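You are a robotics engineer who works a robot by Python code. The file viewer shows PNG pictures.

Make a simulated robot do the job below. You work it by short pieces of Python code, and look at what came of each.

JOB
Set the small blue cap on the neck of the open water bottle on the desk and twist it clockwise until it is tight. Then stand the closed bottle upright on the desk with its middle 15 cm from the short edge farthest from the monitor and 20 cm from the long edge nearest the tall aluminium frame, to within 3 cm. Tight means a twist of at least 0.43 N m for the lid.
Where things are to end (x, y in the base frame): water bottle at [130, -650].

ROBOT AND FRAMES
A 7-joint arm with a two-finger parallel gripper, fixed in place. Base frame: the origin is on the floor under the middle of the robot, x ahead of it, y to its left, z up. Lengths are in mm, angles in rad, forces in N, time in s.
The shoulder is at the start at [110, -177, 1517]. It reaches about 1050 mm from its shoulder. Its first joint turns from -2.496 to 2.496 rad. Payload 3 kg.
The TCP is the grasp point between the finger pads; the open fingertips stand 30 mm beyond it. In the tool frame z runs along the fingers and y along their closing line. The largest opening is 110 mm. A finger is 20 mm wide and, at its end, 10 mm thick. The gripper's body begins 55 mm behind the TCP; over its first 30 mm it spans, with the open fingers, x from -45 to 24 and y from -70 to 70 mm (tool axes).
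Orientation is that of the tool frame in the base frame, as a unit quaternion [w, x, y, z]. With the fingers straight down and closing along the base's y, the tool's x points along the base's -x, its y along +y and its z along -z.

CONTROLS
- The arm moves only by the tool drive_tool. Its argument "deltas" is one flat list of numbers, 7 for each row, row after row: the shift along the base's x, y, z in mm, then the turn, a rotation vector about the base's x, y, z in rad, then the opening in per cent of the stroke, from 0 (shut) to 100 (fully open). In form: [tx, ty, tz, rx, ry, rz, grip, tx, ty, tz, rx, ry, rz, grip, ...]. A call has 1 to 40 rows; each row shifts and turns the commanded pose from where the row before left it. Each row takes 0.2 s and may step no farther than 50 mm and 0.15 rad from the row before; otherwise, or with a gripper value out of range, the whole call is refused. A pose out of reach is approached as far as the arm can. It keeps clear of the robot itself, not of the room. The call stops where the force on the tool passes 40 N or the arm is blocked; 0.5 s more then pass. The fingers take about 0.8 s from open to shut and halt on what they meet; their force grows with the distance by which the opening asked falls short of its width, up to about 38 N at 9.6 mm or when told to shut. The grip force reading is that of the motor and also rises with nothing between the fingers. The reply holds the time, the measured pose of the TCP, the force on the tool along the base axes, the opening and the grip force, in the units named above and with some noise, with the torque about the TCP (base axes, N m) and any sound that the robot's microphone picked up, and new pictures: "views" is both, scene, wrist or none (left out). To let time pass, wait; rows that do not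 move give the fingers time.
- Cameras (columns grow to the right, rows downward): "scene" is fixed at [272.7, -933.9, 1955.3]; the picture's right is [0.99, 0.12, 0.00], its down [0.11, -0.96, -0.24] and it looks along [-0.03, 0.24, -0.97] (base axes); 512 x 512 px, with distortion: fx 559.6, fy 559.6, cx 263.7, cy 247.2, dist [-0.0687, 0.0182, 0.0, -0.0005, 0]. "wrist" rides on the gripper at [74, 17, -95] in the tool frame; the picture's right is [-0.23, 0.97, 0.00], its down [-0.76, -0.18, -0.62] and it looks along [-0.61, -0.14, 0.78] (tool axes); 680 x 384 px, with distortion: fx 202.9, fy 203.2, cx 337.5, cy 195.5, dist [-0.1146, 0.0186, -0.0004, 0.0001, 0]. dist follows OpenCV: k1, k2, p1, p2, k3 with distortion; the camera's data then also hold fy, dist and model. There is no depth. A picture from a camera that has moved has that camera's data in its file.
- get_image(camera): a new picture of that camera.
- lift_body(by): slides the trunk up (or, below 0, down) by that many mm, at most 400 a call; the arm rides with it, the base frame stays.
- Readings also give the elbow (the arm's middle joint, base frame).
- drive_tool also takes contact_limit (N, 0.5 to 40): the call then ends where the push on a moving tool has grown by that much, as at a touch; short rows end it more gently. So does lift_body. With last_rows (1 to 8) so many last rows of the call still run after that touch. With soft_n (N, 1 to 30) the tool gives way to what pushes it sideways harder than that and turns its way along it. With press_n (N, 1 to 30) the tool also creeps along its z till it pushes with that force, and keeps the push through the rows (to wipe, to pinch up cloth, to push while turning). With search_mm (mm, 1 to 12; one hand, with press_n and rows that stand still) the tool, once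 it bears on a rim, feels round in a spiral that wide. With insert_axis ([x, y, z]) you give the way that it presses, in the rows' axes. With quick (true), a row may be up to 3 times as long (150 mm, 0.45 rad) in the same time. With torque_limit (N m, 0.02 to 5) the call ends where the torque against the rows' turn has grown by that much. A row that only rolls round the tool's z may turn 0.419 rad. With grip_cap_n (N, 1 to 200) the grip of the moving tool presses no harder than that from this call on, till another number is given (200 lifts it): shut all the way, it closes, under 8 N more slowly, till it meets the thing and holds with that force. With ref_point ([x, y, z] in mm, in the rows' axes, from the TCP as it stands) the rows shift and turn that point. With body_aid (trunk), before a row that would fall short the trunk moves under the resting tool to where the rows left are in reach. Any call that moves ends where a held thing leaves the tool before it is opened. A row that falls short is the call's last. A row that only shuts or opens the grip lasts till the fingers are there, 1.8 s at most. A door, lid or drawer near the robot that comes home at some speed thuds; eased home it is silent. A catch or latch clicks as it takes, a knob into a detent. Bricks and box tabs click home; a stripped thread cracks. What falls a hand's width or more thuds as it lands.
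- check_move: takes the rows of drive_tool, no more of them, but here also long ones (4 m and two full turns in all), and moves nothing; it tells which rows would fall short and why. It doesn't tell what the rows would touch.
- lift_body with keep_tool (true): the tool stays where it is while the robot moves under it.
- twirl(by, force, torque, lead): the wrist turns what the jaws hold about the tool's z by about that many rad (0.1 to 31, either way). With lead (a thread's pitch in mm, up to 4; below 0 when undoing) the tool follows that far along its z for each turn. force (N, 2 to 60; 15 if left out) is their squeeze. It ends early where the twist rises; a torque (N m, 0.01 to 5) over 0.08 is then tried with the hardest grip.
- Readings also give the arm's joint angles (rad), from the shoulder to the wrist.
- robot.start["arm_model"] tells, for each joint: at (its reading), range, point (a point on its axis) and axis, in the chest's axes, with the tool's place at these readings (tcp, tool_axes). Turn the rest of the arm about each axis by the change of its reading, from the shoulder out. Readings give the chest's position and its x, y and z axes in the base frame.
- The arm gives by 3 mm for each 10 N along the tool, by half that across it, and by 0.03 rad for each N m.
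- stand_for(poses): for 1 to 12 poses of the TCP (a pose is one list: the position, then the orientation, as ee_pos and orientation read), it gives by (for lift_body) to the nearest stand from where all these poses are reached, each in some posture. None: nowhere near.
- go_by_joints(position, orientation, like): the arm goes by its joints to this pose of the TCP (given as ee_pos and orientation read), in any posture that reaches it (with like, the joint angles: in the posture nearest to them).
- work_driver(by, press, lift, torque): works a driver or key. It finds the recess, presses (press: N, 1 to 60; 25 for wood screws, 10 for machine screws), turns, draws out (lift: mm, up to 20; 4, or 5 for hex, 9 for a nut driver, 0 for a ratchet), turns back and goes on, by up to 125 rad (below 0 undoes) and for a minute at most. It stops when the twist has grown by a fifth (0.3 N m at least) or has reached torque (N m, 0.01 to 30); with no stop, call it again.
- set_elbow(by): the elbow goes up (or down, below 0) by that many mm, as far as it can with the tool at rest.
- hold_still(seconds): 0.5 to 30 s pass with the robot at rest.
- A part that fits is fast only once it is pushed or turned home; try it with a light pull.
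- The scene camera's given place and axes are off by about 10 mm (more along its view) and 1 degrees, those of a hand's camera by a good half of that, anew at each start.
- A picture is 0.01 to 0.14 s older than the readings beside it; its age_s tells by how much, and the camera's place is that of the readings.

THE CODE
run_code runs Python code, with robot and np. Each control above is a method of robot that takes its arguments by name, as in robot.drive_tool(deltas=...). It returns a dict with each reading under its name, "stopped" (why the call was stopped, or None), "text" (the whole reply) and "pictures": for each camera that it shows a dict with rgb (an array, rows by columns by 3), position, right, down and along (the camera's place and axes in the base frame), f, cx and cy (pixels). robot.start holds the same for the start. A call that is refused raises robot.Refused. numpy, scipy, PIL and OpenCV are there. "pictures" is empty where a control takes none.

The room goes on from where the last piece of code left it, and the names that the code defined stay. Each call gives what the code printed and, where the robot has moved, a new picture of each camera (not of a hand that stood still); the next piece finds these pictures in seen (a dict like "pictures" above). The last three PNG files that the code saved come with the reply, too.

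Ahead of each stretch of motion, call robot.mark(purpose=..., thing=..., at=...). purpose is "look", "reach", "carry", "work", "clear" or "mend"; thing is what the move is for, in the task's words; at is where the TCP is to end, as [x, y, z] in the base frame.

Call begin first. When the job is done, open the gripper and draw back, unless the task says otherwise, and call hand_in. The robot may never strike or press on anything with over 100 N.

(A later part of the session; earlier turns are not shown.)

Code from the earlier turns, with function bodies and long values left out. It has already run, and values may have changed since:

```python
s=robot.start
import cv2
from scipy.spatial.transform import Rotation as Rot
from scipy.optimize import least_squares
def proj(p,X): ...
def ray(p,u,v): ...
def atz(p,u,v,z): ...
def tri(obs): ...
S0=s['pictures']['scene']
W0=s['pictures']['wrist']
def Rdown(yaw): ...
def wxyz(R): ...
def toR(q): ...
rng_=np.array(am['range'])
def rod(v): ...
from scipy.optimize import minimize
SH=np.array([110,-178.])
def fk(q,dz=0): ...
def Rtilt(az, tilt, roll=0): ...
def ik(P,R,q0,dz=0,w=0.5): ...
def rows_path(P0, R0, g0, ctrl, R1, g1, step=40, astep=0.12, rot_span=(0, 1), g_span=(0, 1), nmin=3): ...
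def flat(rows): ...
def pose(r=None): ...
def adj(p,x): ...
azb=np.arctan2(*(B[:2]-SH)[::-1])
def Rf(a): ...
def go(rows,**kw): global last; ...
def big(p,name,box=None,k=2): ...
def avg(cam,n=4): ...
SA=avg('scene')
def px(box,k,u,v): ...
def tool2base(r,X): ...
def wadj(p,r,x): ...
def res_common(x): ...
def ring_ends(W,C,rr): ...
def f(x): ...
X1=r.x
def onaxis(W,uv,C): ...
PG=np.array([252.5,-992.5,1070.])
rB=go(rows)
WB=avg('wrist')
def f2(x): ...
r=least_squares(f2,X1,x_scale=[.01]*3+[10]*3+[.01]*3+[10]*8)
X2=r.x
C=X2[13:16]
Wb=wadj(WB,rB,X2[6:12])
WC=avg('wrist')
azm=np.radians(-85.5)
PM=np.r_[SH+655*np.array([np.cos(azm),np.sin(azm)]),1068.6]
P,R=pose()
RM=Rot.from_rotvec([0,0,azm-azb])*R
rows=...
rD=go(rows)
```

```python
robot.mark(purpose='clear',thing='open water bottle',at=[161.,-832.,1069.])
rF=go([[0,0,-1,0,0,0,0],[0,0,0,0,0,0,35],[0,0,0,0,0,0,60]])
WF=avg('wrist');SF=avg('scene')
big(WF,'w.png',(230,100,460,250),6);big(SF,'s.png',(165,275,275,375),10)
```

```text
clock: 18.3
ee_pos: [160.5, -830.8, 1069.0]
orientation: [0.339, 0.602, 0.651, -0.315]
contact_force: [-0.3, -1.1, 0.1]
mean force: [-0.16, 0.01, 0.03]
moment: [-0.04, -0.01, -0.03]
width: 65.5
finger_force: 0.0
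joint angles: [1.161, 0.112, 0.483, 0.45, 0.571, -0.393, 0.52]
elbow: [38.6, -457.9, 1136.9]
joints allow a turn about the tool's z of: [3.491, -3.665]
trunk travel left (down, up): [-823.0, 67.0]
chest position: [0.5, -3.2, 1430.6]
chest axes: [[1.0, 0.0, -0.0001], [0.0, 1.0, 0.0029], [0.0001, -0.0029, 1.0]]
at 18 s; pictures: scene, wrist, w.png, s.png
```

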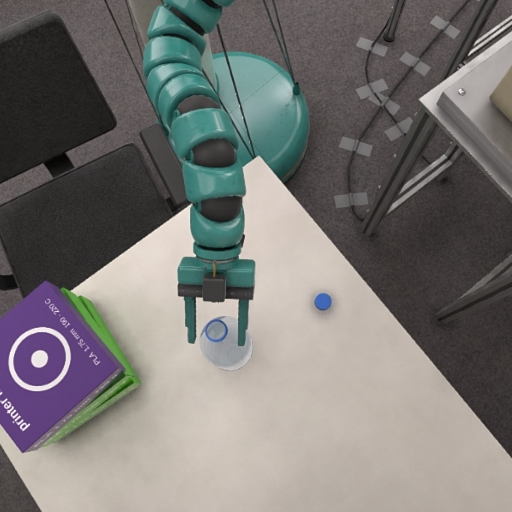

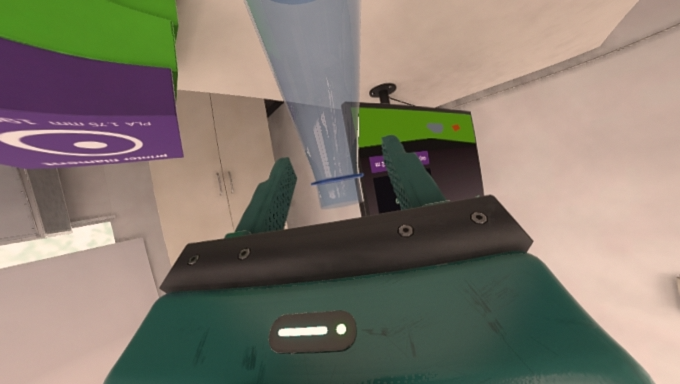

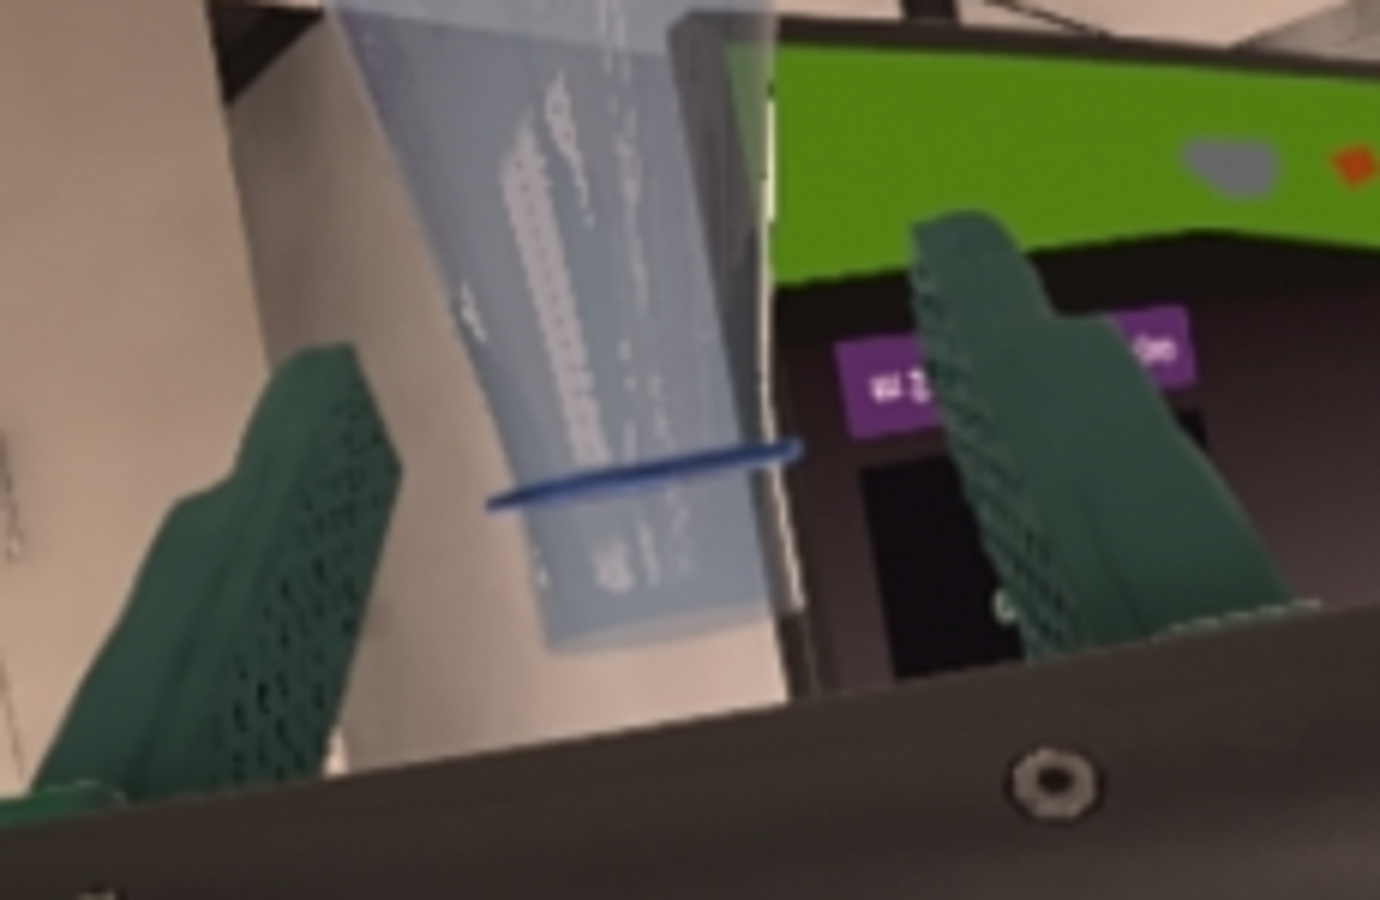

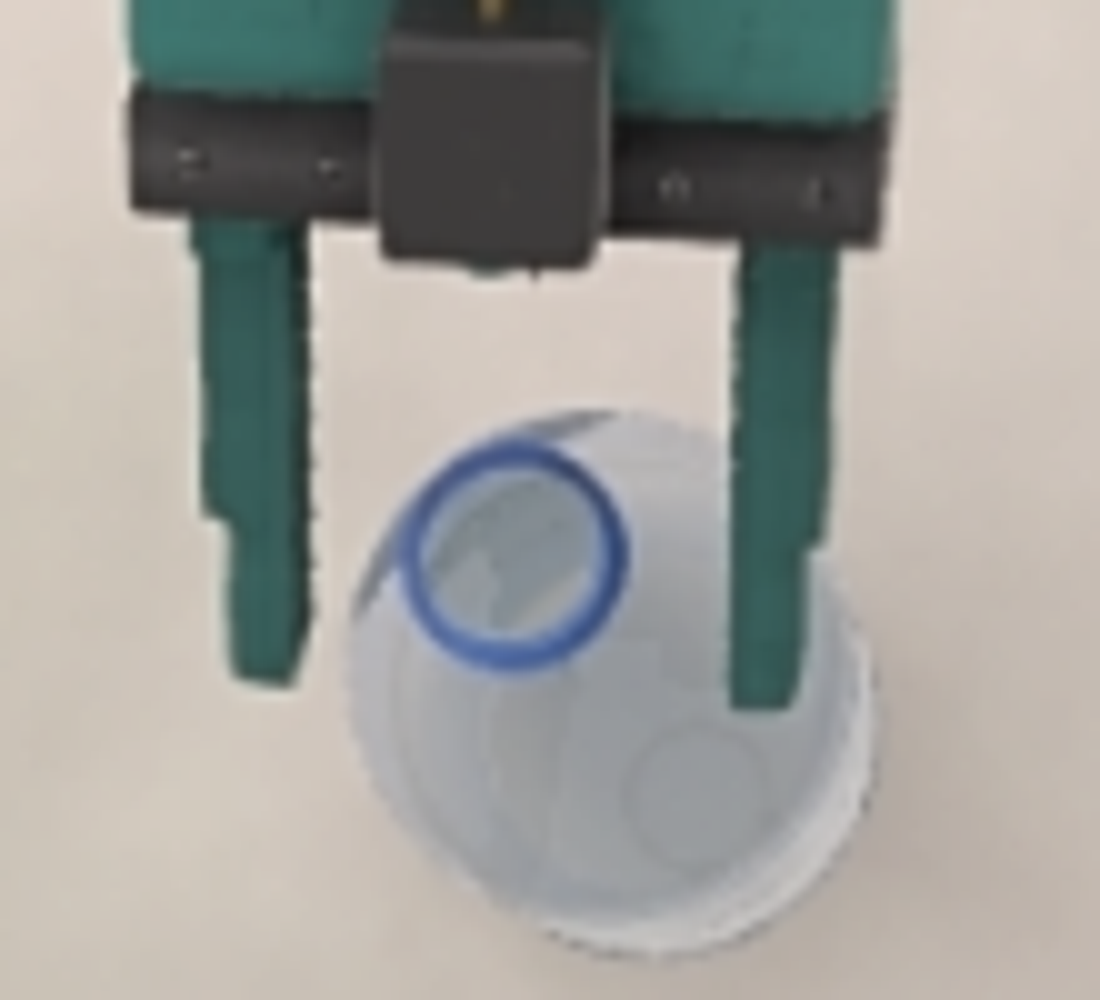

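```python
def f3(x):
    out=[f2(x)];S=adj(S0,x[:6]);w=x[6:12];C=np.r_[x[17:19],x[15]];rr=x[16]
    out.append((ring_ends(wadj(WF,rF,w),C,rr)-[px((230,100),6,486,505),px((230,100),6,803,448)]).ravel()/.7)
    out.append(proj(S,tool2base(rF,[-10,-38,30]))[0]-px((165,275),10,262,686))
    out.append(proj(S,tool2base(rF,[-10,38,30]))[0]-px((165,275),10,762,711))
    out.append((proj(S,C)[0]-px((165,275),10,513,557))/.5)
    return np.concatenate(out)
r=least_squares(f3,np.r_[X2,161,-841],x_scale=[.01]*3+[10]*3+[.01]*3+[10]*10);X3=r.x;print(X3,r.fun[-10:])
S1=adj(S0,X3[:6]);CAP=atz(S1,*px((210,290),7,791,78),768);print(CAP)
print('cap dia',np.linalg.norm(atz(S1,*px((210,290),7,731,80),765)-atz(S1,*px((210,290),7,851,80),765)))
for lean in (0,2,5,10):
  o=[];q0=np.array([1.2,.4,.5,.15,.4,-.66,0])
  for r_ in (640,600,570,540,500,472):
    az=np.radians(-87);Rm=Rtilt(az,np.radians(lean)).as_matrix()
    def con(q):
        p,R,_=fk(q);return np.r_[(p[:2]-SH-r_*np.array([np.cos(az),np.sin(az)]))/500,(R-Rm)[:2,2]]
    rr_=minimize(lambda q:-fk(q)[0][2]/500,q0,method='SLSQP',bounds=rng_,constraints=[{'type':'eq','fun':con}]);q0=rr_.x
    o.append((r_,round(-rr_.fun*500)))
  print(lean,o)
azc=np.arctan2(*(CAP[:2]-SH)[::-1]);print(np.degrees(azc),np.linalg.norm(CAP[:2]-SH))
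P,R=pose();um=np.r_[np.cos(azm),np.sin(azm),0]
PC1=np.r_[CAP[:2],895]
def Rf(a): return Rtilt(azm+(azc-azm)*a,np.radians(55)*(1-a),-1.1*a)
rows=rows_path(P,R,60,[P-um*90+[0,0,15],P-um*130+[10,0,10],np.r_[CAP[:2]+[-10,10],1010],PC1],Rf,55,rot_span=(.12,1),step=35)
print(len(rows),robot.check_move(deltas=flat(rows))['text'])
print(P+np.cumsum(rows[:,:3],0))
```

```text
[   0.02     0.019    0.011  -12.121    0.591  -28.75    -0.011   -0.004   -0.013   -5.874   -2.845   -3.219  750.508  253.686 -990.846 1067.074
   17.172  160.549 -841.269] [-0.406  0.704  0.643  0.221  0.486 -0.61  -0.358 -0.534 -0.156  0.198]
[ 338.356 -719.793  768.   ]
cap dia 35.953744251466446
0 [(640, 1289), (600, 1271), (570, 1263), (540, 1263), (500, 1263), (472, 1263)]
2 [(640, 1297), (600, 1279), (570, 1274), (540, 1274), (500, 1274), (472, 1274)]
5 [(640, 1310), (600, 1292), (570, 1289), (540, 1289), (500, 1289), (472, 1289)]
10 [(640, 1332), (600, 1314), (570, 1314), (540, 1314), (500, 1314), (472, 1314)]
-67.14543337472169 587.9510161410022
20 every row is in reach
[[ 159.79  -821.027 1070.576]
 [ 159.176 -808.902 1072.323]
 [ 159.129 -794.652 1073.948]
 [ 160.581 -778.595 1074.914]
 [ 165.18  -761.539 1074.246]
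 [ 174.711 -745.582 1070.672]
 [ 188.859 -733.225 1063.847]
 [ 205.504 -724.817 1054.609]
 [ 223.054 -719.371 1043.734]
 [ 240.653 -715.987 1031.642]
 [ 257.764 -714.061 1018.565]
 [ 273.969 -713.195 1004.673]
 [ 288.895 -713.107  990.126]
 [ 302.194 -713.581  975.113]
 [ 313.556 -714.441  959.884]
 [ 322.741 -715.535  944.771]
 [ 329.637 -716.724  930.207]
 [ 334.313 -717.89   916.702]
 [ 337.062 -718.936  904.8  ]
 [ 338.356 -719.793  895.   ]]
at 18 s; pictures: scene, wrist
```

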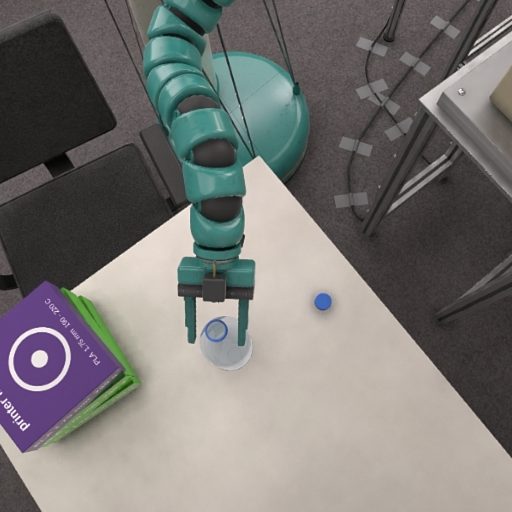

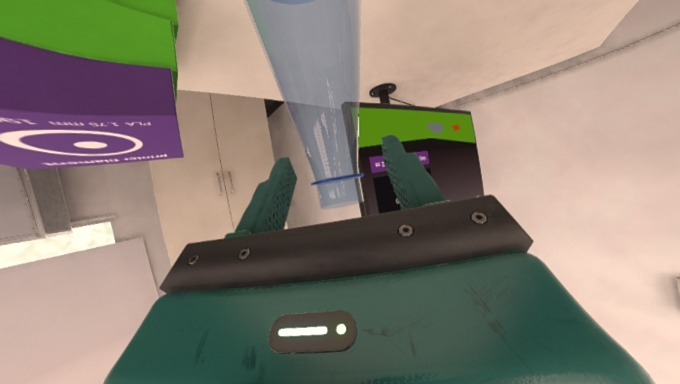

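```python
NECK=np.array([160.5,-841.3])
def clearance(P,R,rows,C=None,w=70):
    C=NECK if C is None else C
    pts=np.array([[x,y,z] for x in (-10,10) for y in (-w/2-15,-w/2,w/2,w/2+15) for z in (30,0,-30)]+[[x,y,z] for x in (-45,0,24) for y in (-70,0,70) for z in (-55,-110)]+[[95,y,-95] for y in (-10,17,45)])
    o=[]
    for rw in rows:
        P=P+rw[:3];R=Rot.from_rotvec(rw[3:6])*R;Q=P+R.apply(pts)
        d=np.linalg.norm(Q[:,:2]-C,axis=1)-np.interp(Q[:,2],[900,1055,1090],[46,16,18])
        o.append(round(float(np.hypot(np.maximum(d,0),np.maximum(Q[:,2]-1088,0)).min())))
    return o
cl=clearance(P,R,rows,w=66);print(cl)
assert min(cl)>12 and min(cl[4:])>30
robot.mark(purpose='reach',thing='small blue cap',at=[float(CAP[0]),float(CAP[1]),784.])
rG=go(rows)
WG=avg('wrist');big(WG,'w.png')
```

```text
[14, 15, 18, 25, 34, 44, 51, 55, 61, 70, 80, 88, 96, 104, 108, 112, 115, 119, 121, 116]
clock: 23.5
ee_pos: [341.3, -720.0, 894.6]
orientation: [-0.001, 0.034, 0.999, -0.001]
contact_force: [-0.8, -0.2, -1.3]
moment: [0.04, -0.01, 0.02]
width: 59.7
finger_force: 0.1
joint angles: [0.592, 0.264, 0.407, 0.188, 0.539, -0.569, -1.087]
elbow: [251.6, -516.3, 1158.9]
joints allow a turn about the tool's z of: [4.363, -1.92]
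trunk travel left (down, up): [-823.0, 67.0]
chest position: [2.0, -3.0, 1432.2]
chest axes: [[1.0, 0.0, -0.0009], [0.0, 1.0, 0.0031], [0.0009, -0.0031, 1.0]]
at 24 s; pictures: scene, wrist, w.png
```

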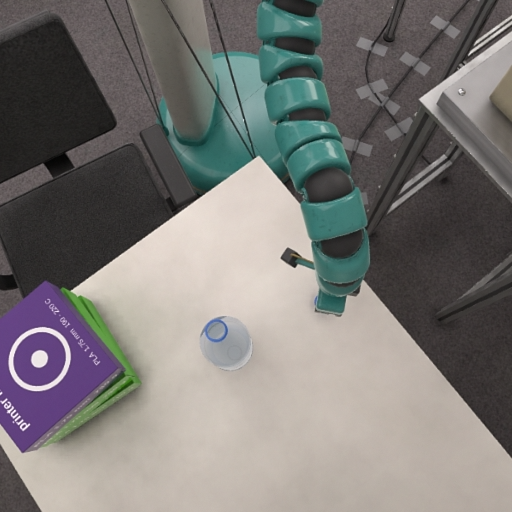

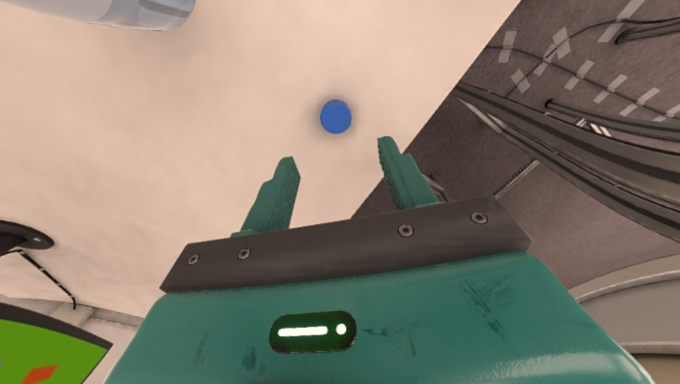

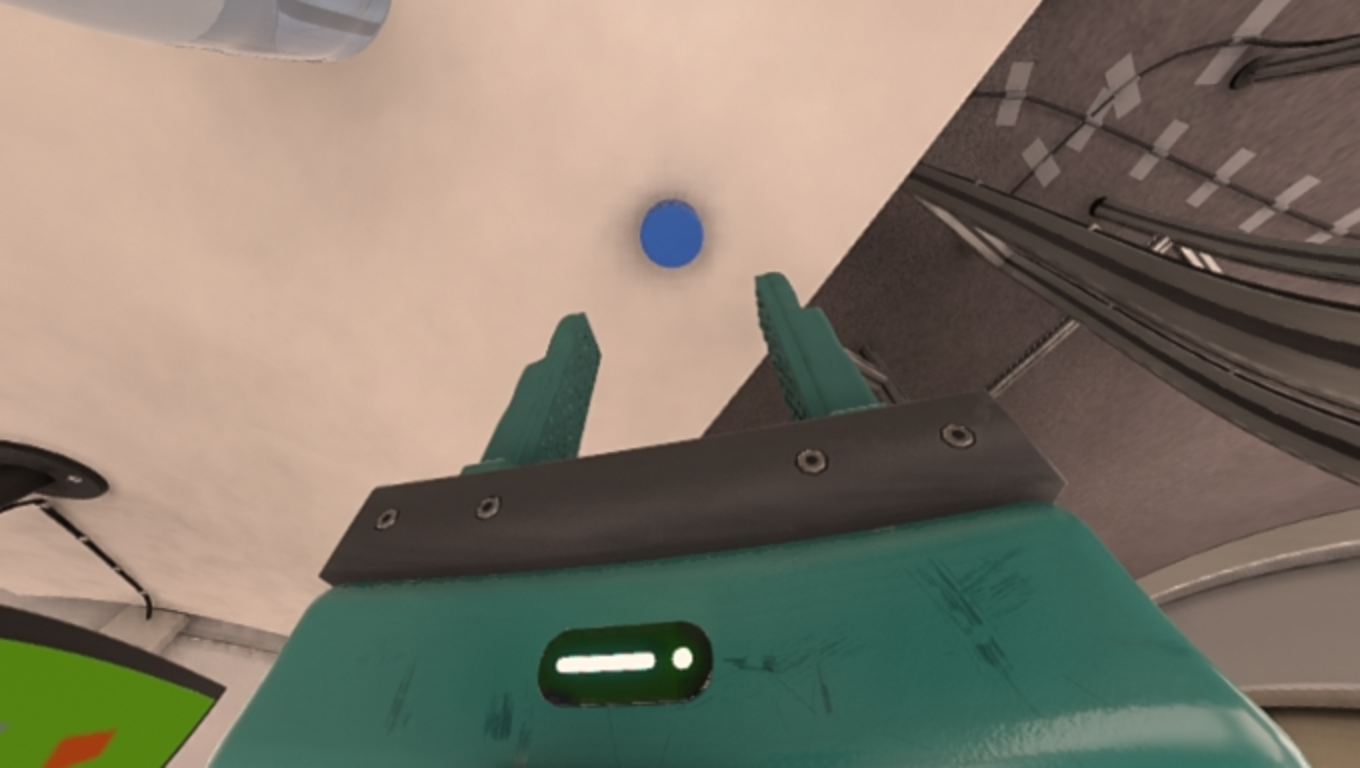

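```python
SG=avg('scene')
last=rH=robot.lift_body(by=-50);print(last['text'])
WH=avg('wrist')
from scipy.spatial import ConvexHull
def blue_contour(p,box,k=4):
    I=p['rgb'][box[1]:box[3],box[0]:box[2]].astype(np.float32)
    m=cv2.resize(I[...,2]-I[...,0],None,fx=k,fy=k,interpolation=cv2.INTER_CUBIC)
    cs,_=cv2.findContours((m>20).astype(np.uint8),cv2.RETR_EXTERNAL,cv2.CHAIN_APPROX_NONE)
    c=max(cs,key=cv2.contourArea)[:,0].astype(float)
    c=(c+.5)/k-.5+box[:2];return c[np.linspace(0,len(c)-1,40).astype(int)]
th=np.linspace(0,2*np.pi,90,endpoint=False)
def circ(c,z,r_): return np.stack([c[0]+r_*np.cos(th),c[1]+r_*np.sin(th),np.full_like(th,z)],1)
def sil(W,X,pts):
    h=ConvexHull(proj(W,X));return (pts@h.equations[:,:2].T+h.equations[:,2]).max(1)
cG=blue_contour(WG,(300,80,380,160));cH=blue_contour(WH,(300,90,375,180));cS=blue_contour(SA,(305,285,340,320))
c0=blue_contour(W0,(0,0,50,60));c0=c0[c0[:,0]>1]
def f4(x):
    out=[f3(x)];S=adj(S0,x[:6]);w=x[6:12];zd=x[12];c=x[19:21];rc,h=x[21:23]
    X=np.r_[circ(c,zd,rc),circ(c,zd+h,rc)]
    out+= [sil(wadj(WG,rG,w),X,cG)/1.5,sil(wadj(WH,rH,w),X,cH)/1.5,sil(S,X,cS)/2,sil(wadj(W0,s,w),X,c0)/4]
    return np.concatenate(out)
r=least_squares(f4,np.r_[X3,CAP[:2],17,17],x_scale=[.01]*3+[10]*3+[.01]*3+[10]*14);X4=r.x;print(X4);print(np.sqrt(np.diag(np.linalg.inv(r.jac.T@r.jac))));print(np.abs(r.fun).max())
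big(WH,'w.png',(280,100,400,190),10)
```

```text
clock: 24.7
ee_pos: [341.2, -720.6, 846.3]
orientation: [-0.001, 0.034, 0.999, -0.001]
contact_force: [0.3, -0.3, -0.2]
moment: [-0.03, 0.02, 0.02]
width: 59.7
finger_force: 0.0
joint angles: [0.586, 0.265, 0.41, 0.185, 0.539, -0.567, -1.093]
elbow: [253.9, -520.3, 1111.3]
trunk travel left (down, up): [-773.0, 117.0]
chest position: [1.4, -4.9, 1383.2]
chest axes: [[1.0, 0.0001, -0.0009], [-0.0001, 1.0, 0.003], [0.0009, -0.003, 1.0]]
[   0.014    0.007    0.012  -22.056    5.906  -28.379   -0.011   -0.005   -0.014   -5.623   -3.018   -3.282  754.336  253.724 -990.743 1067.061
   17.191  160.537 -841.378  342.551 -721.569   17.432   13.466]
[0.004 0.005 0.003 4.167 3.657 3.475 0.003 0.003 0.002 0.584 0.553 0.871 2.011 0.376 0.938 0.371 0.205 0.41  0.998 0.902 0.429 0.354 2.427]
2.36492841686812
at 25 s; pictures: scene, wrist, w.png
```

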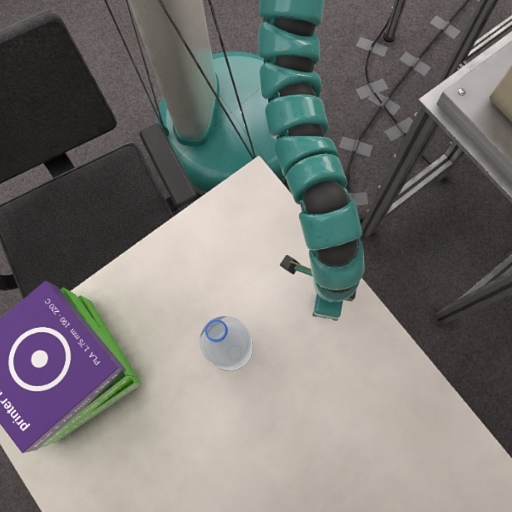

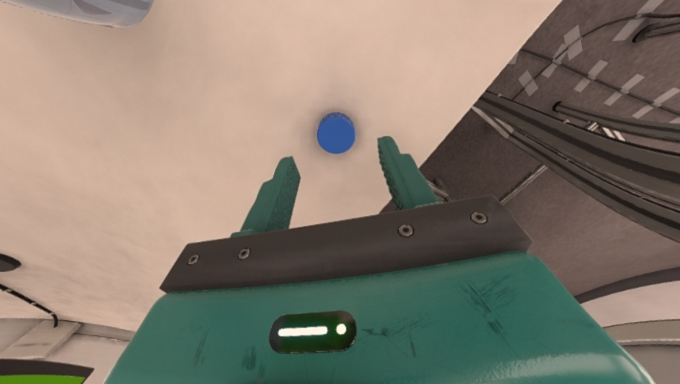

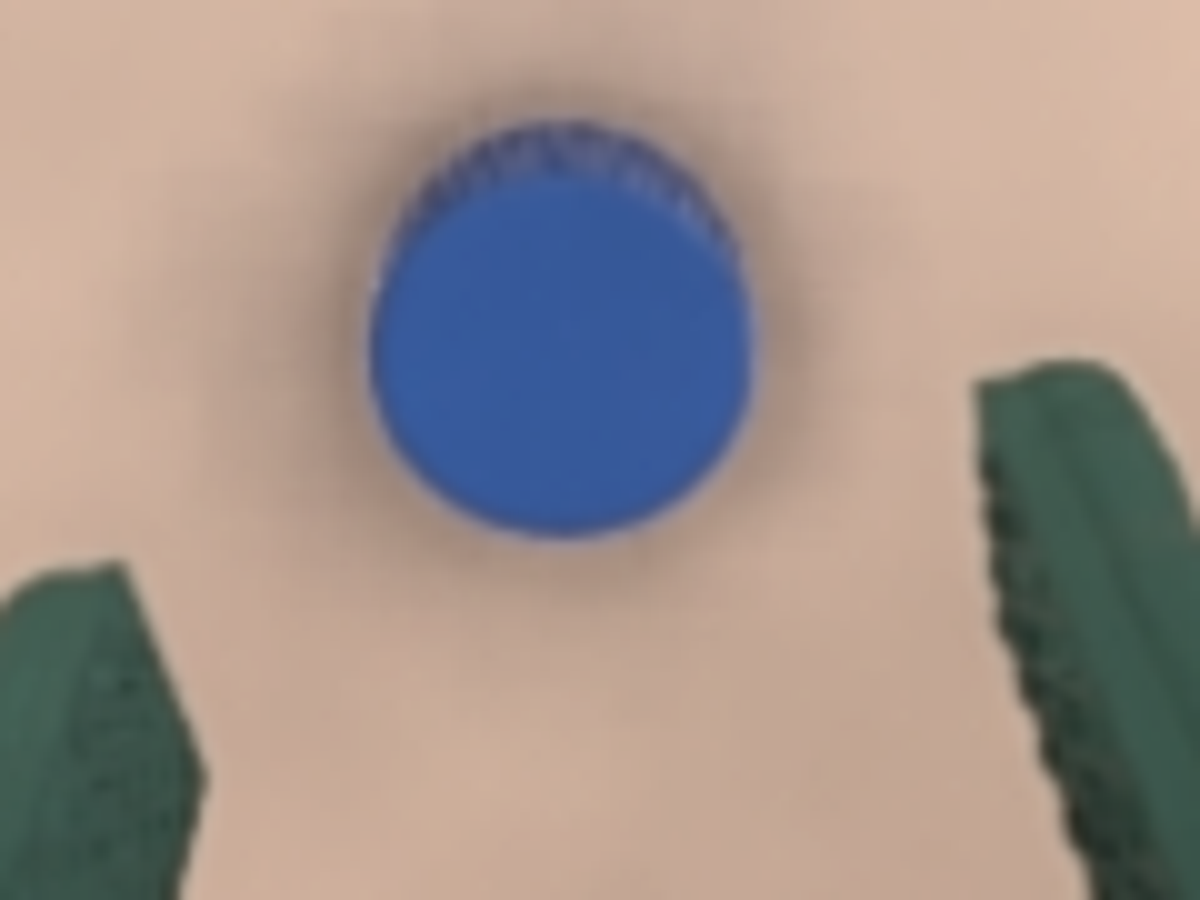

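```python
P,R=pose()
rows=rows_path(P,R,55,[[342.3,-721.5,790]],R,46,step=18)
robot.mark(purpose='reach',thing='small blue cap',at=[342.3,-721.5,786.])
rI=go(rows)
WI=avg('wrist');big(WI,'w.png',(280,115,400,205),10)
cI=blue_contour(WI,(300,110,375,200))
def f5(x):
    out=[f4(x)];w=x[6:12];zd=x[12];c=x[19:21];rc,h=x[21:23]
    X=np.r_[circ(c,zd,rc),circ(c,zd+h,rc)]
    out+= [sil(wadj(WI,rI,w),X,cI)/1.5]
    return np.concatenate(out)
r=least_squares(f5,X4,x_scale=[.01]*3+[10]*3+[.01]*3+[10]*14);X5=r.x;print(X5);print(np.sqrt(np.diag(np.linalg.inv(r.jac.T@r.jac))));print(np.abs(r.fun).max())
```

```text
clock: 26.1
ee_pos: [340.1, -720.8, 790.2]
orientation: [-0.001, 0.034, 0.999, -0.001]
contact_force: [1.1, 1.6, 2.2]
moment: [0.01, 0.0, 0.02]
width: 49.5
finger_force: 0.0
joint angles: [0.616, 0.3, 0.347, 0.103, 0.41, -0.482, -1.182]
elbow: [277.1, -522.7, 1098.4]
joints allow a turn about the tool's z of: [4.189, -1.745]
trunk travel left (down, up): [-773.0, 117.0]
chest position: [1.4, -4.6, 1383.2]
chest axes: [[1.0, 0.0, -0.0009], [0.0, 1.0, 0.0028], [0.0009, -0.0028, 1.0]]
[   0.015    0.01     0.012  -19.372    5.051  -28.17    -0.006   -0.004   -0.013   -5.769   -2.179   -3.384  756.802  253.767 -990.958 1067.078
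   17.214  160.695 -841.411  341.473 -722.004   17.251   14.084]
[0.004 0.004 0.003 4.062 3.63  3.468 0.002 0.003 0.002 0.573 0.457 0.867 1.646 0.375 0.935 0.372 0.205 0.406 0.998 0.789 0.372 0.246 1.34 ]
2.3475025741735442
at 26 s; pictures: scene, wrist, w.png
```

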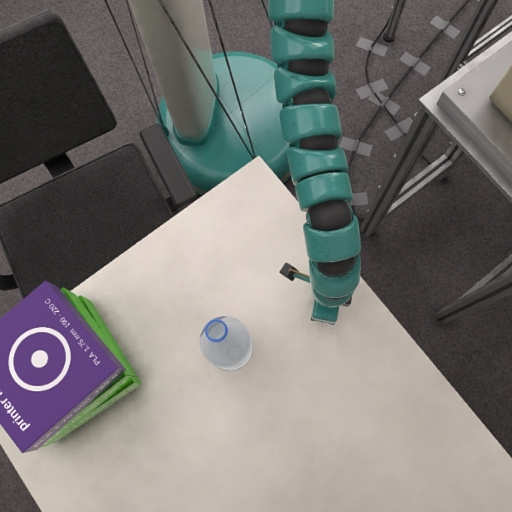

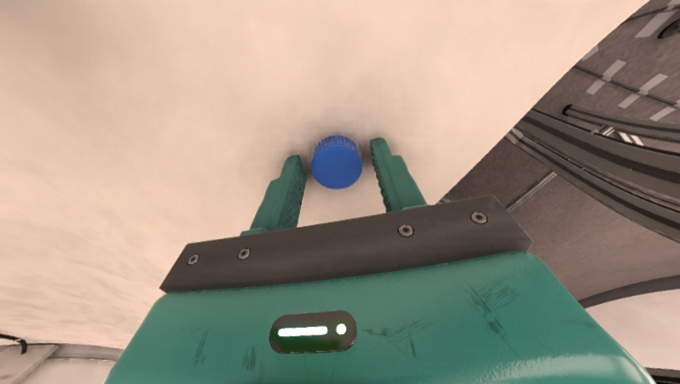

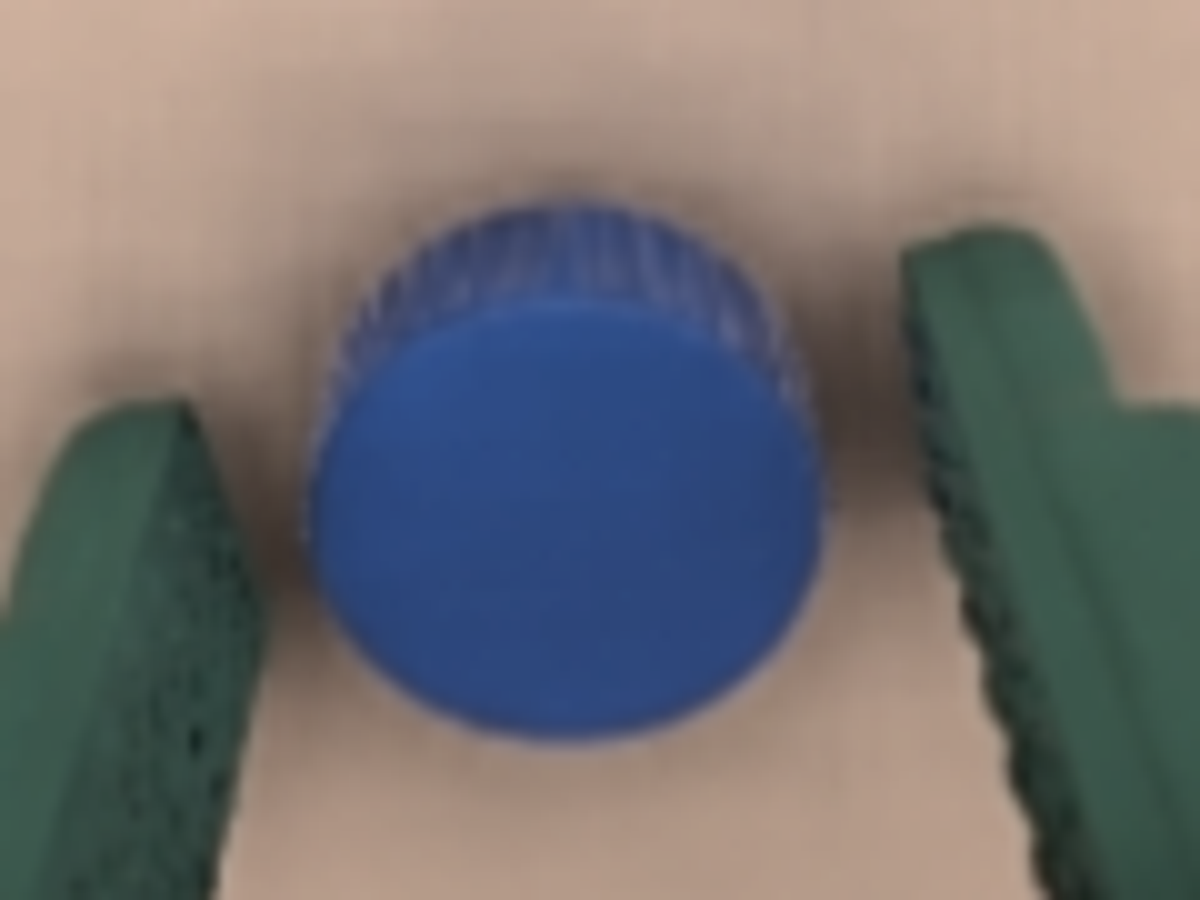

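```python
g=robot.get_image(camera='wrist');print(g['text'])
rJ=go([[1.0,-0.8,-1.3,0,0,0,42]],contact_limit=4,views='none')
rJ=go([[0,0,0,0,0,0,0]])
WJ=avg('wrist');big(WJ,'w.png',(280,115,400,205),10)
```

```text
taken
clock: 26.9
ee_pos: [341.0, -722.1, 789.8]
orientation: [-0.002, 0.033, 0.999, 0.0]
contact_force: [1.4, -0.3, 1.9]
moment: [-0.05, -0.04, -0.02]
width: 46.7
finger_force: 0.2
joint angles: [0.618, 0.302, 0.346, 0.101, 0.405, -0.48, -1.185]
elbow: [270.5, -523.3, 1096.8]
joints allow a turn about the tool's z of: [4.189, -1.745]
trunk travel left (down, up): [-775.0, 115.0]
chest position: [1.5, -4.8, 1383.2]
chest axes: [[1.0, 0.0, -0.001], [0.0, 1.0, 0.003], [0.001, -0.003, 1.0]]
stopped in row 1: the force on the tool changed by as much as was asked; the commanded pose now lies on the row's line, as far along as the tool got
clock: 28.1
ee_pos: [341.0, -722.3, 789.9]
orientation: [-0.003, 0.036, 0.999, 0.001]
contact_force: [-0.5, 0.3, 1.7]
mean force: [-0.31, -0.21, 1.11]
moment: [-0.03, 0.01, -0.01]
width: 33.7
finger_force: 37.4
joint angles: [0.618, 0.305, 0.346, 0.098, 0.396, -0.478, -1.182]
elbow: [279.0, -525.9, 1100.4]
joints allow a turn about the tool's z of: [4.189, -1.745]
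trunk travel left (down, up): [-775.0, 115.0]
chest position: [1.3, -4.9, 1383.2]
chest axes: [[1.0, 0.0, -0.0009], [0.0001, 1.0, 0.003], [0.0009, -0.003, 1.0]]
at 28 s; pictures: scene, wrist, w.png
```

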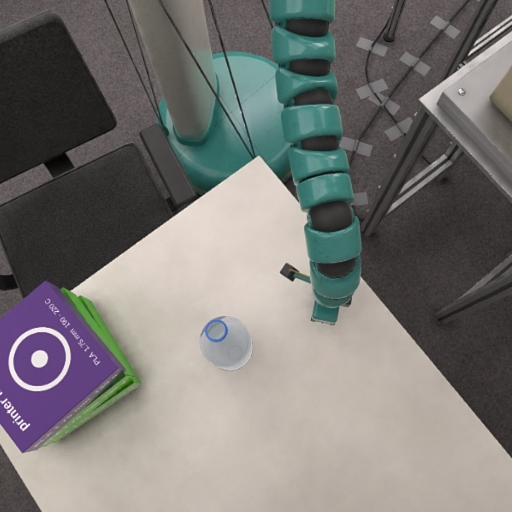

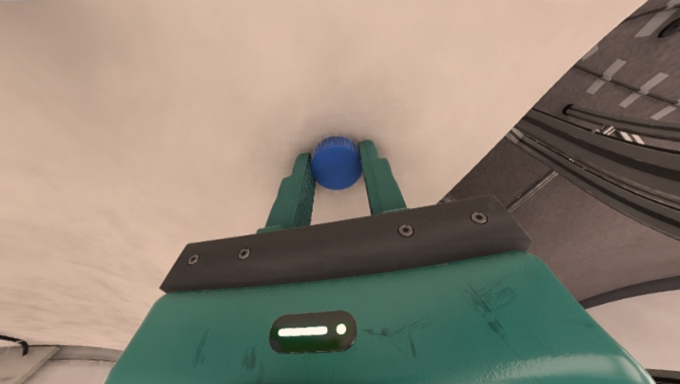

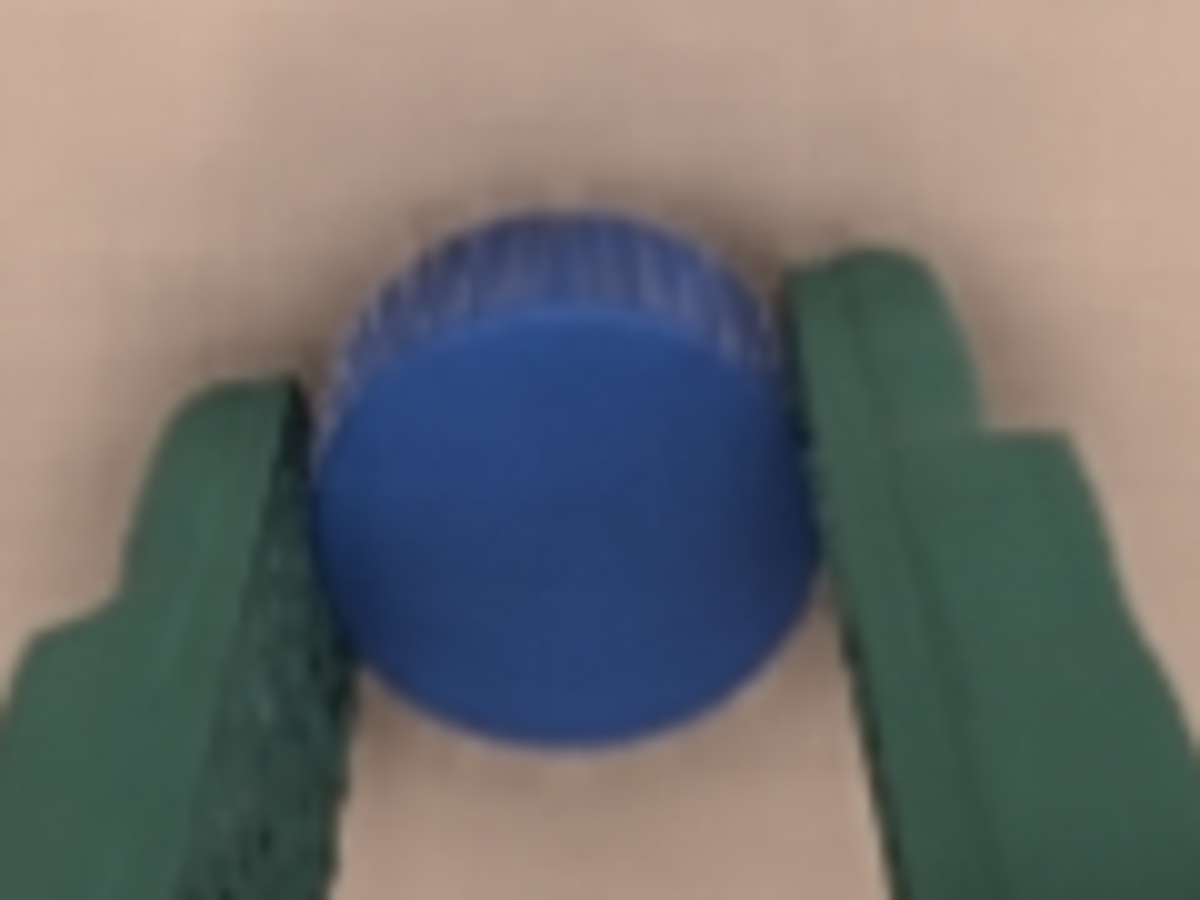

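```python
def f6(x): return np.r_[f5(x),(x[12]-760)/.4]
r=least_squares(f6,X5,x_scale=[.01]*3+[10]*3+[.01]*3+[10]*14);X6=r.x;print(X6,np.abs(r.fun).max())
cJ=blue_contour(WJ,(300,110,375,200))
P,R=pose()
PN=np.r_[X6[17:19],1128];RN=Rdown(1.15)
rows=rows_path(P,R,0,[P+[0,0,130],[350,-770,1100],[290,-825,1185],PN+[25,0,35],PN],RN,0,step=38,rot_span=(.08,.95))
print(len(rows),robot.check_move(deltas=flat(rows))['text']);print(clearance(P,R,rows,w=34))
print(P+np.cumsum(rows[:,:3],0))
print(ik(PN,RN,np.array(rJ['joint angles']),dz=-48))
```

```text
[   0.017    0.013    0.012  -16.981    3.356  -28.045   -0.004   -0.001   -0.013   -5.713   -1.797   -4.372  759.823  253.738 -991.027 1067.229
   17.303  160.705 -841.374  340.386 -721.763   17.21    13.003] 2.3371020140962626
17 every row is in reach
[98, 101, 100, 97, 94, 92, 84, 78, 83, 97, 100, 73, 50, 36, 30, 21, 10]
[[ 341.047 -722.613  807.018]
 [ 341.155 -723.8    828.664]
 [ 341.188 -726.168  854.185]
 [ 340.901 -729.917  882.913]
 [ 339.958 -735.162  914.17 ]
 [ 337.938 -741.95   947.255]
 [ 334.342 -750.275  981.424]
 [ 328.583 -760.08  1015.856]
 [ 319.973 -771.249 1049.584]
 [ 307.734 -783.571 1081.393]
 [ 291.081 -796.654 1109.646]
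 [ 269.601 -809.757 1132.144]
 [ 244.096 -821.672 1146.479]
 [ 217.268 -831.055 1151.445]
 [ 192.706 -837.245 1148.233]
 [ 173.221 -840.468 1139.494]
 [ 160.705 -841.374 1128.   ]]
(array([ 1.029,  0.514,  0.319,  0.123,  0.019, -0.681, -2.809]), np.float64(0.002025991004616201))
at 28 s; pictures: scene, wrist
```

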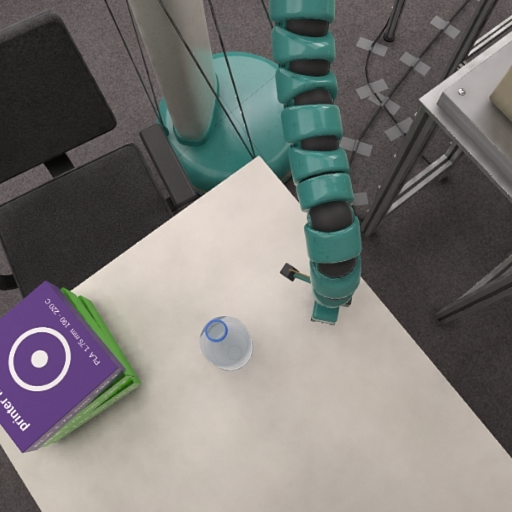

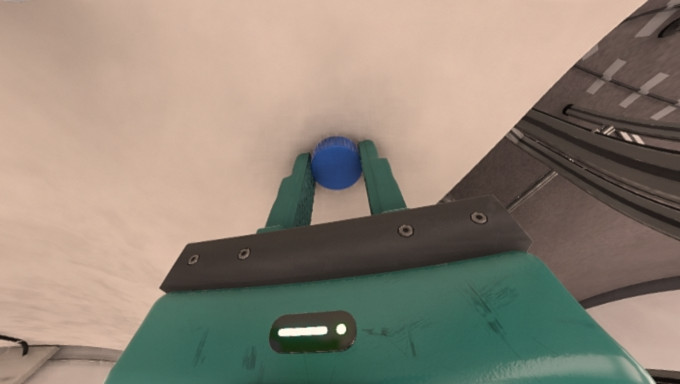

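```python
PN[2]=1135
rows=rows_path(P,R,0,[P+[0,0,130],[350,-770,1100],[290,-825,1185],PN+[25,0,30],PN],RN,0,step=36,rot_span=(.08,.95))
robot.mark(purpose='carry',thing='small blue cap',at=[160.7,-841.4,1108.])
rK=go(rows)
WK=avg('wrist');big(WK,'w.png',(280,100,400,200),10)
```

```text
clock: 32.2
ee_pos: [160.0, -840.3, 1133.9]
orientation: [0.001, -0.544, 0.839, 0.004]
contact_force: [0.8, 0.2, 0.1]
moment: [0.0, -0.02, -0.02]
width: 33.5
finger_force: 38.0
joint angles: [0.927, 0.581, 0.379, 0.033, -0.126, -0.611, -2.859]
elbow: [192.2, -620.7, 1373.9]
joints allow a turn about the tool's z of: [5.76, -0.175]
trunk travel left (down, up): [-775.0, 115.0]
chest position: [1.2, -6.1, 1388.4]
chest axes: [[1.0, -0.0001, -0.0007], [0.0001, 1.0, 0.0036], [0.0007, -0.0036, 1.0]]
at 32 s; pictures: scene, wrist, w.png
```

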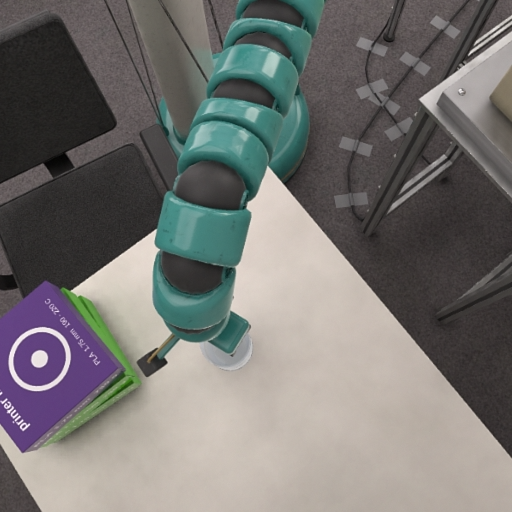

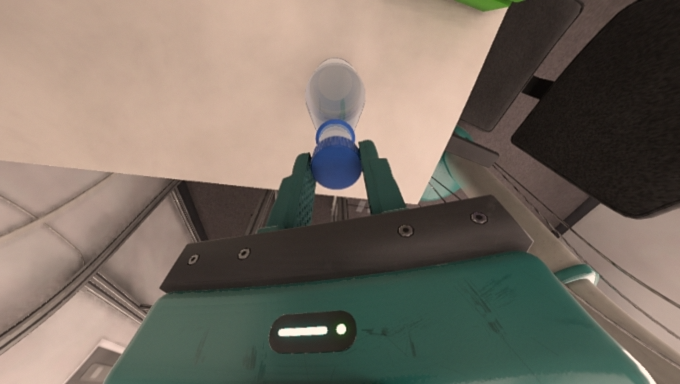

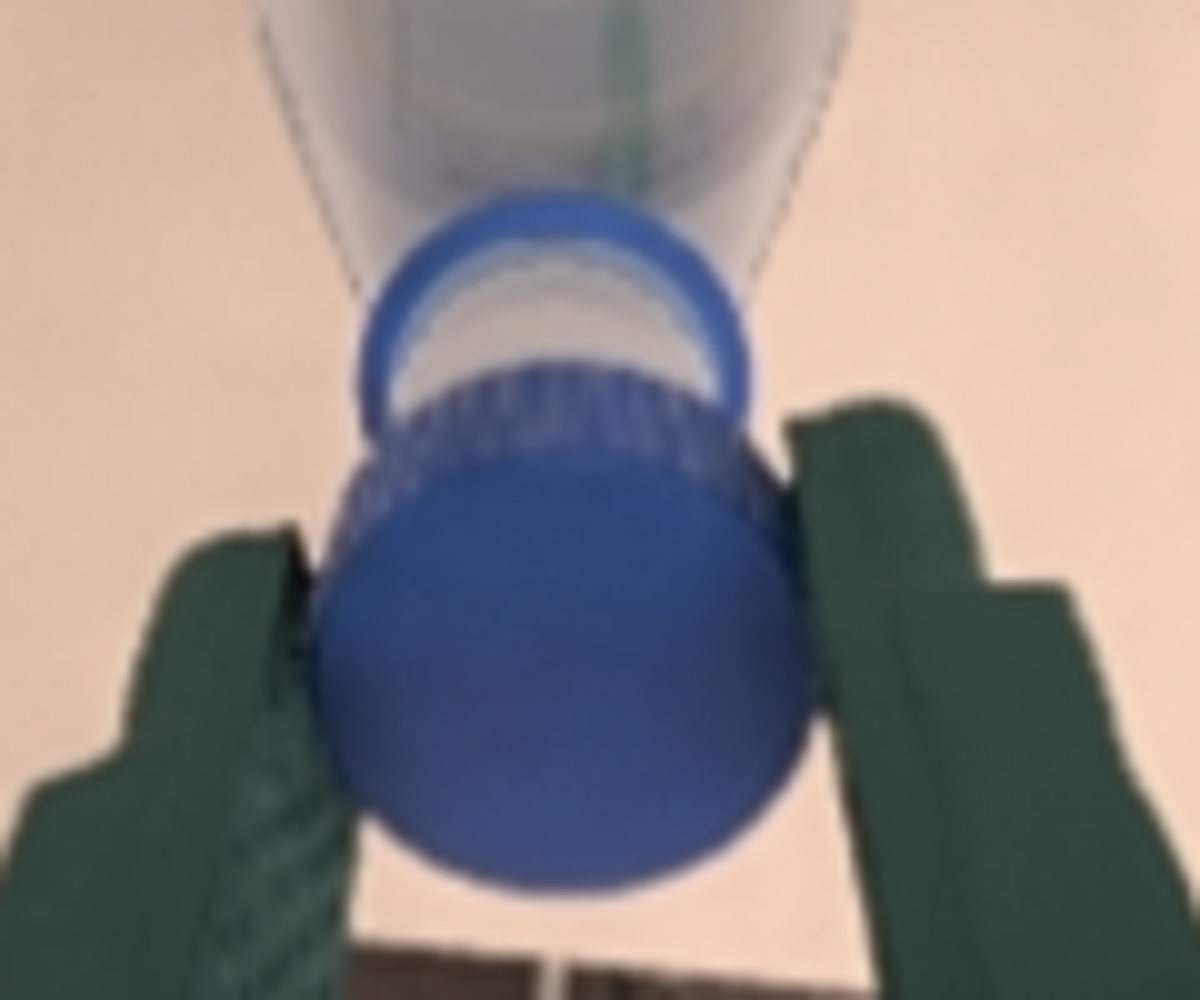

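```python
def dense_contour(p,box,k=4,thr=20):
    I=p['rgb'][box[1]:box[3],box[0]:box[2]].astype(np.float32)
    m=cv2.resize(I[...,2]-I[...,0],None,fx=k,fy=k,interpolation=cv2.INTER_CUBIC)
    cs,_=cv2.findContours((m>thr).astype(np.uint8),cv2.RETR_EXTERNAL,cv2.CHAIN_APPROX_NONE)
    c=max(cs,key=cv2.contourArea)[:,0].astype(float);return (c+.5)/k-.5+box[:2]
cK=dense_contour(WK,(300,110,375,200))
ringp=cK[cK[:,1]<141];capp=cK[(cK[:,1]>175)]
capp=np.r_[capp[::6],[px((280,100),10,*u) for u in [(565,358),(480,372),(420,407),(650,370),(710,402),(345,495)]]]
Wk=wadj(WK,rK,X6[6:12]);P,R=pose()
print('cam in tool',R.inv().apply(WK['position']-P))
rr1=least_squares(lambda x:sil(Wk,np.r_[circ(x,1066.4,x[2]),circ(x,1068,x[2])],ringp),[160,-841,17.3]);print('ring',rr1.x,rr1.fun.std())
rr2=least_squares(lambda x:sil(Wk,np.r_[circ(x,P[2]-30,x[2]),circ(x,P[2]-17,x[2])],capp),[160,-841,17.3]);print('cap',rr2.x,rr2.fun.std())
print(P,R.apply([0,0,1]),tool2base(rK,[0,0,30]))
print('cap axis', R.apply(pose(rJ)[1].inv().apply([0,0,-1])))
```

```text
cam in tool [ 74.798  18.222 -96.052]
ring [ 158.72  -841.418   16.599] 0.30987369527762043
cap [ 158.866 -840.707   17.249] 0.39363345036202324
[ 160.  -840.3 1133.9] [-0.003  0.008 -1.   ] [ 159.92  -840.066 1103.901]
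cap axis [ 0.001  0.013 -1.   ]
at 32 s; pictures: none, as the robot has not moved
```

```python
rows=[[0,-0.2,-5,-0.003,0,0,0],[0,-0.2,-5,-0.003,0,0,0],[0,-0.1,-5,0,0,0,0]]+[[0,0,-2,0,0,0,0]]*10
rL=go(rows,contact_limit=4)
WL=avg('wrist');big(WL,'w.png',(280,100,400,200),10)
```

```text
clock: 34.5
ee_pos: [160.8, -842.1, 1114.5]
orientation: [0.0, -0.543, 0.84, 0.001]
contact_force: [-0.6, 0.3, 0.0]
moment: [-0.03, -0.03, -0.03]
width: 33.5
finger_force: 38.0
joint angles: [0.915, 0.576, 0.389, 0.023, -0.112, -0.59, -2.859]
elbow: [189.9, -619.5, 1365.8]
joints allow a turn about the tool's z of: [5.76, -0.175]
trunk travel left (down, up): [-781.0, 109.0]
chest position: [1.1, -6.1, 1388.3]
chest axes: [[1.0, 0.0, -0.0006], [0.0, 1.0, 0.0036], [0.0006, -0.0036, 1.0]]
stopped in row 9: the force on the tool changed by as much as was asked; the commanded pose now lies on the row's line, as far along as the tool got
at 34 s; pictures: scene, wrist, w.png
```

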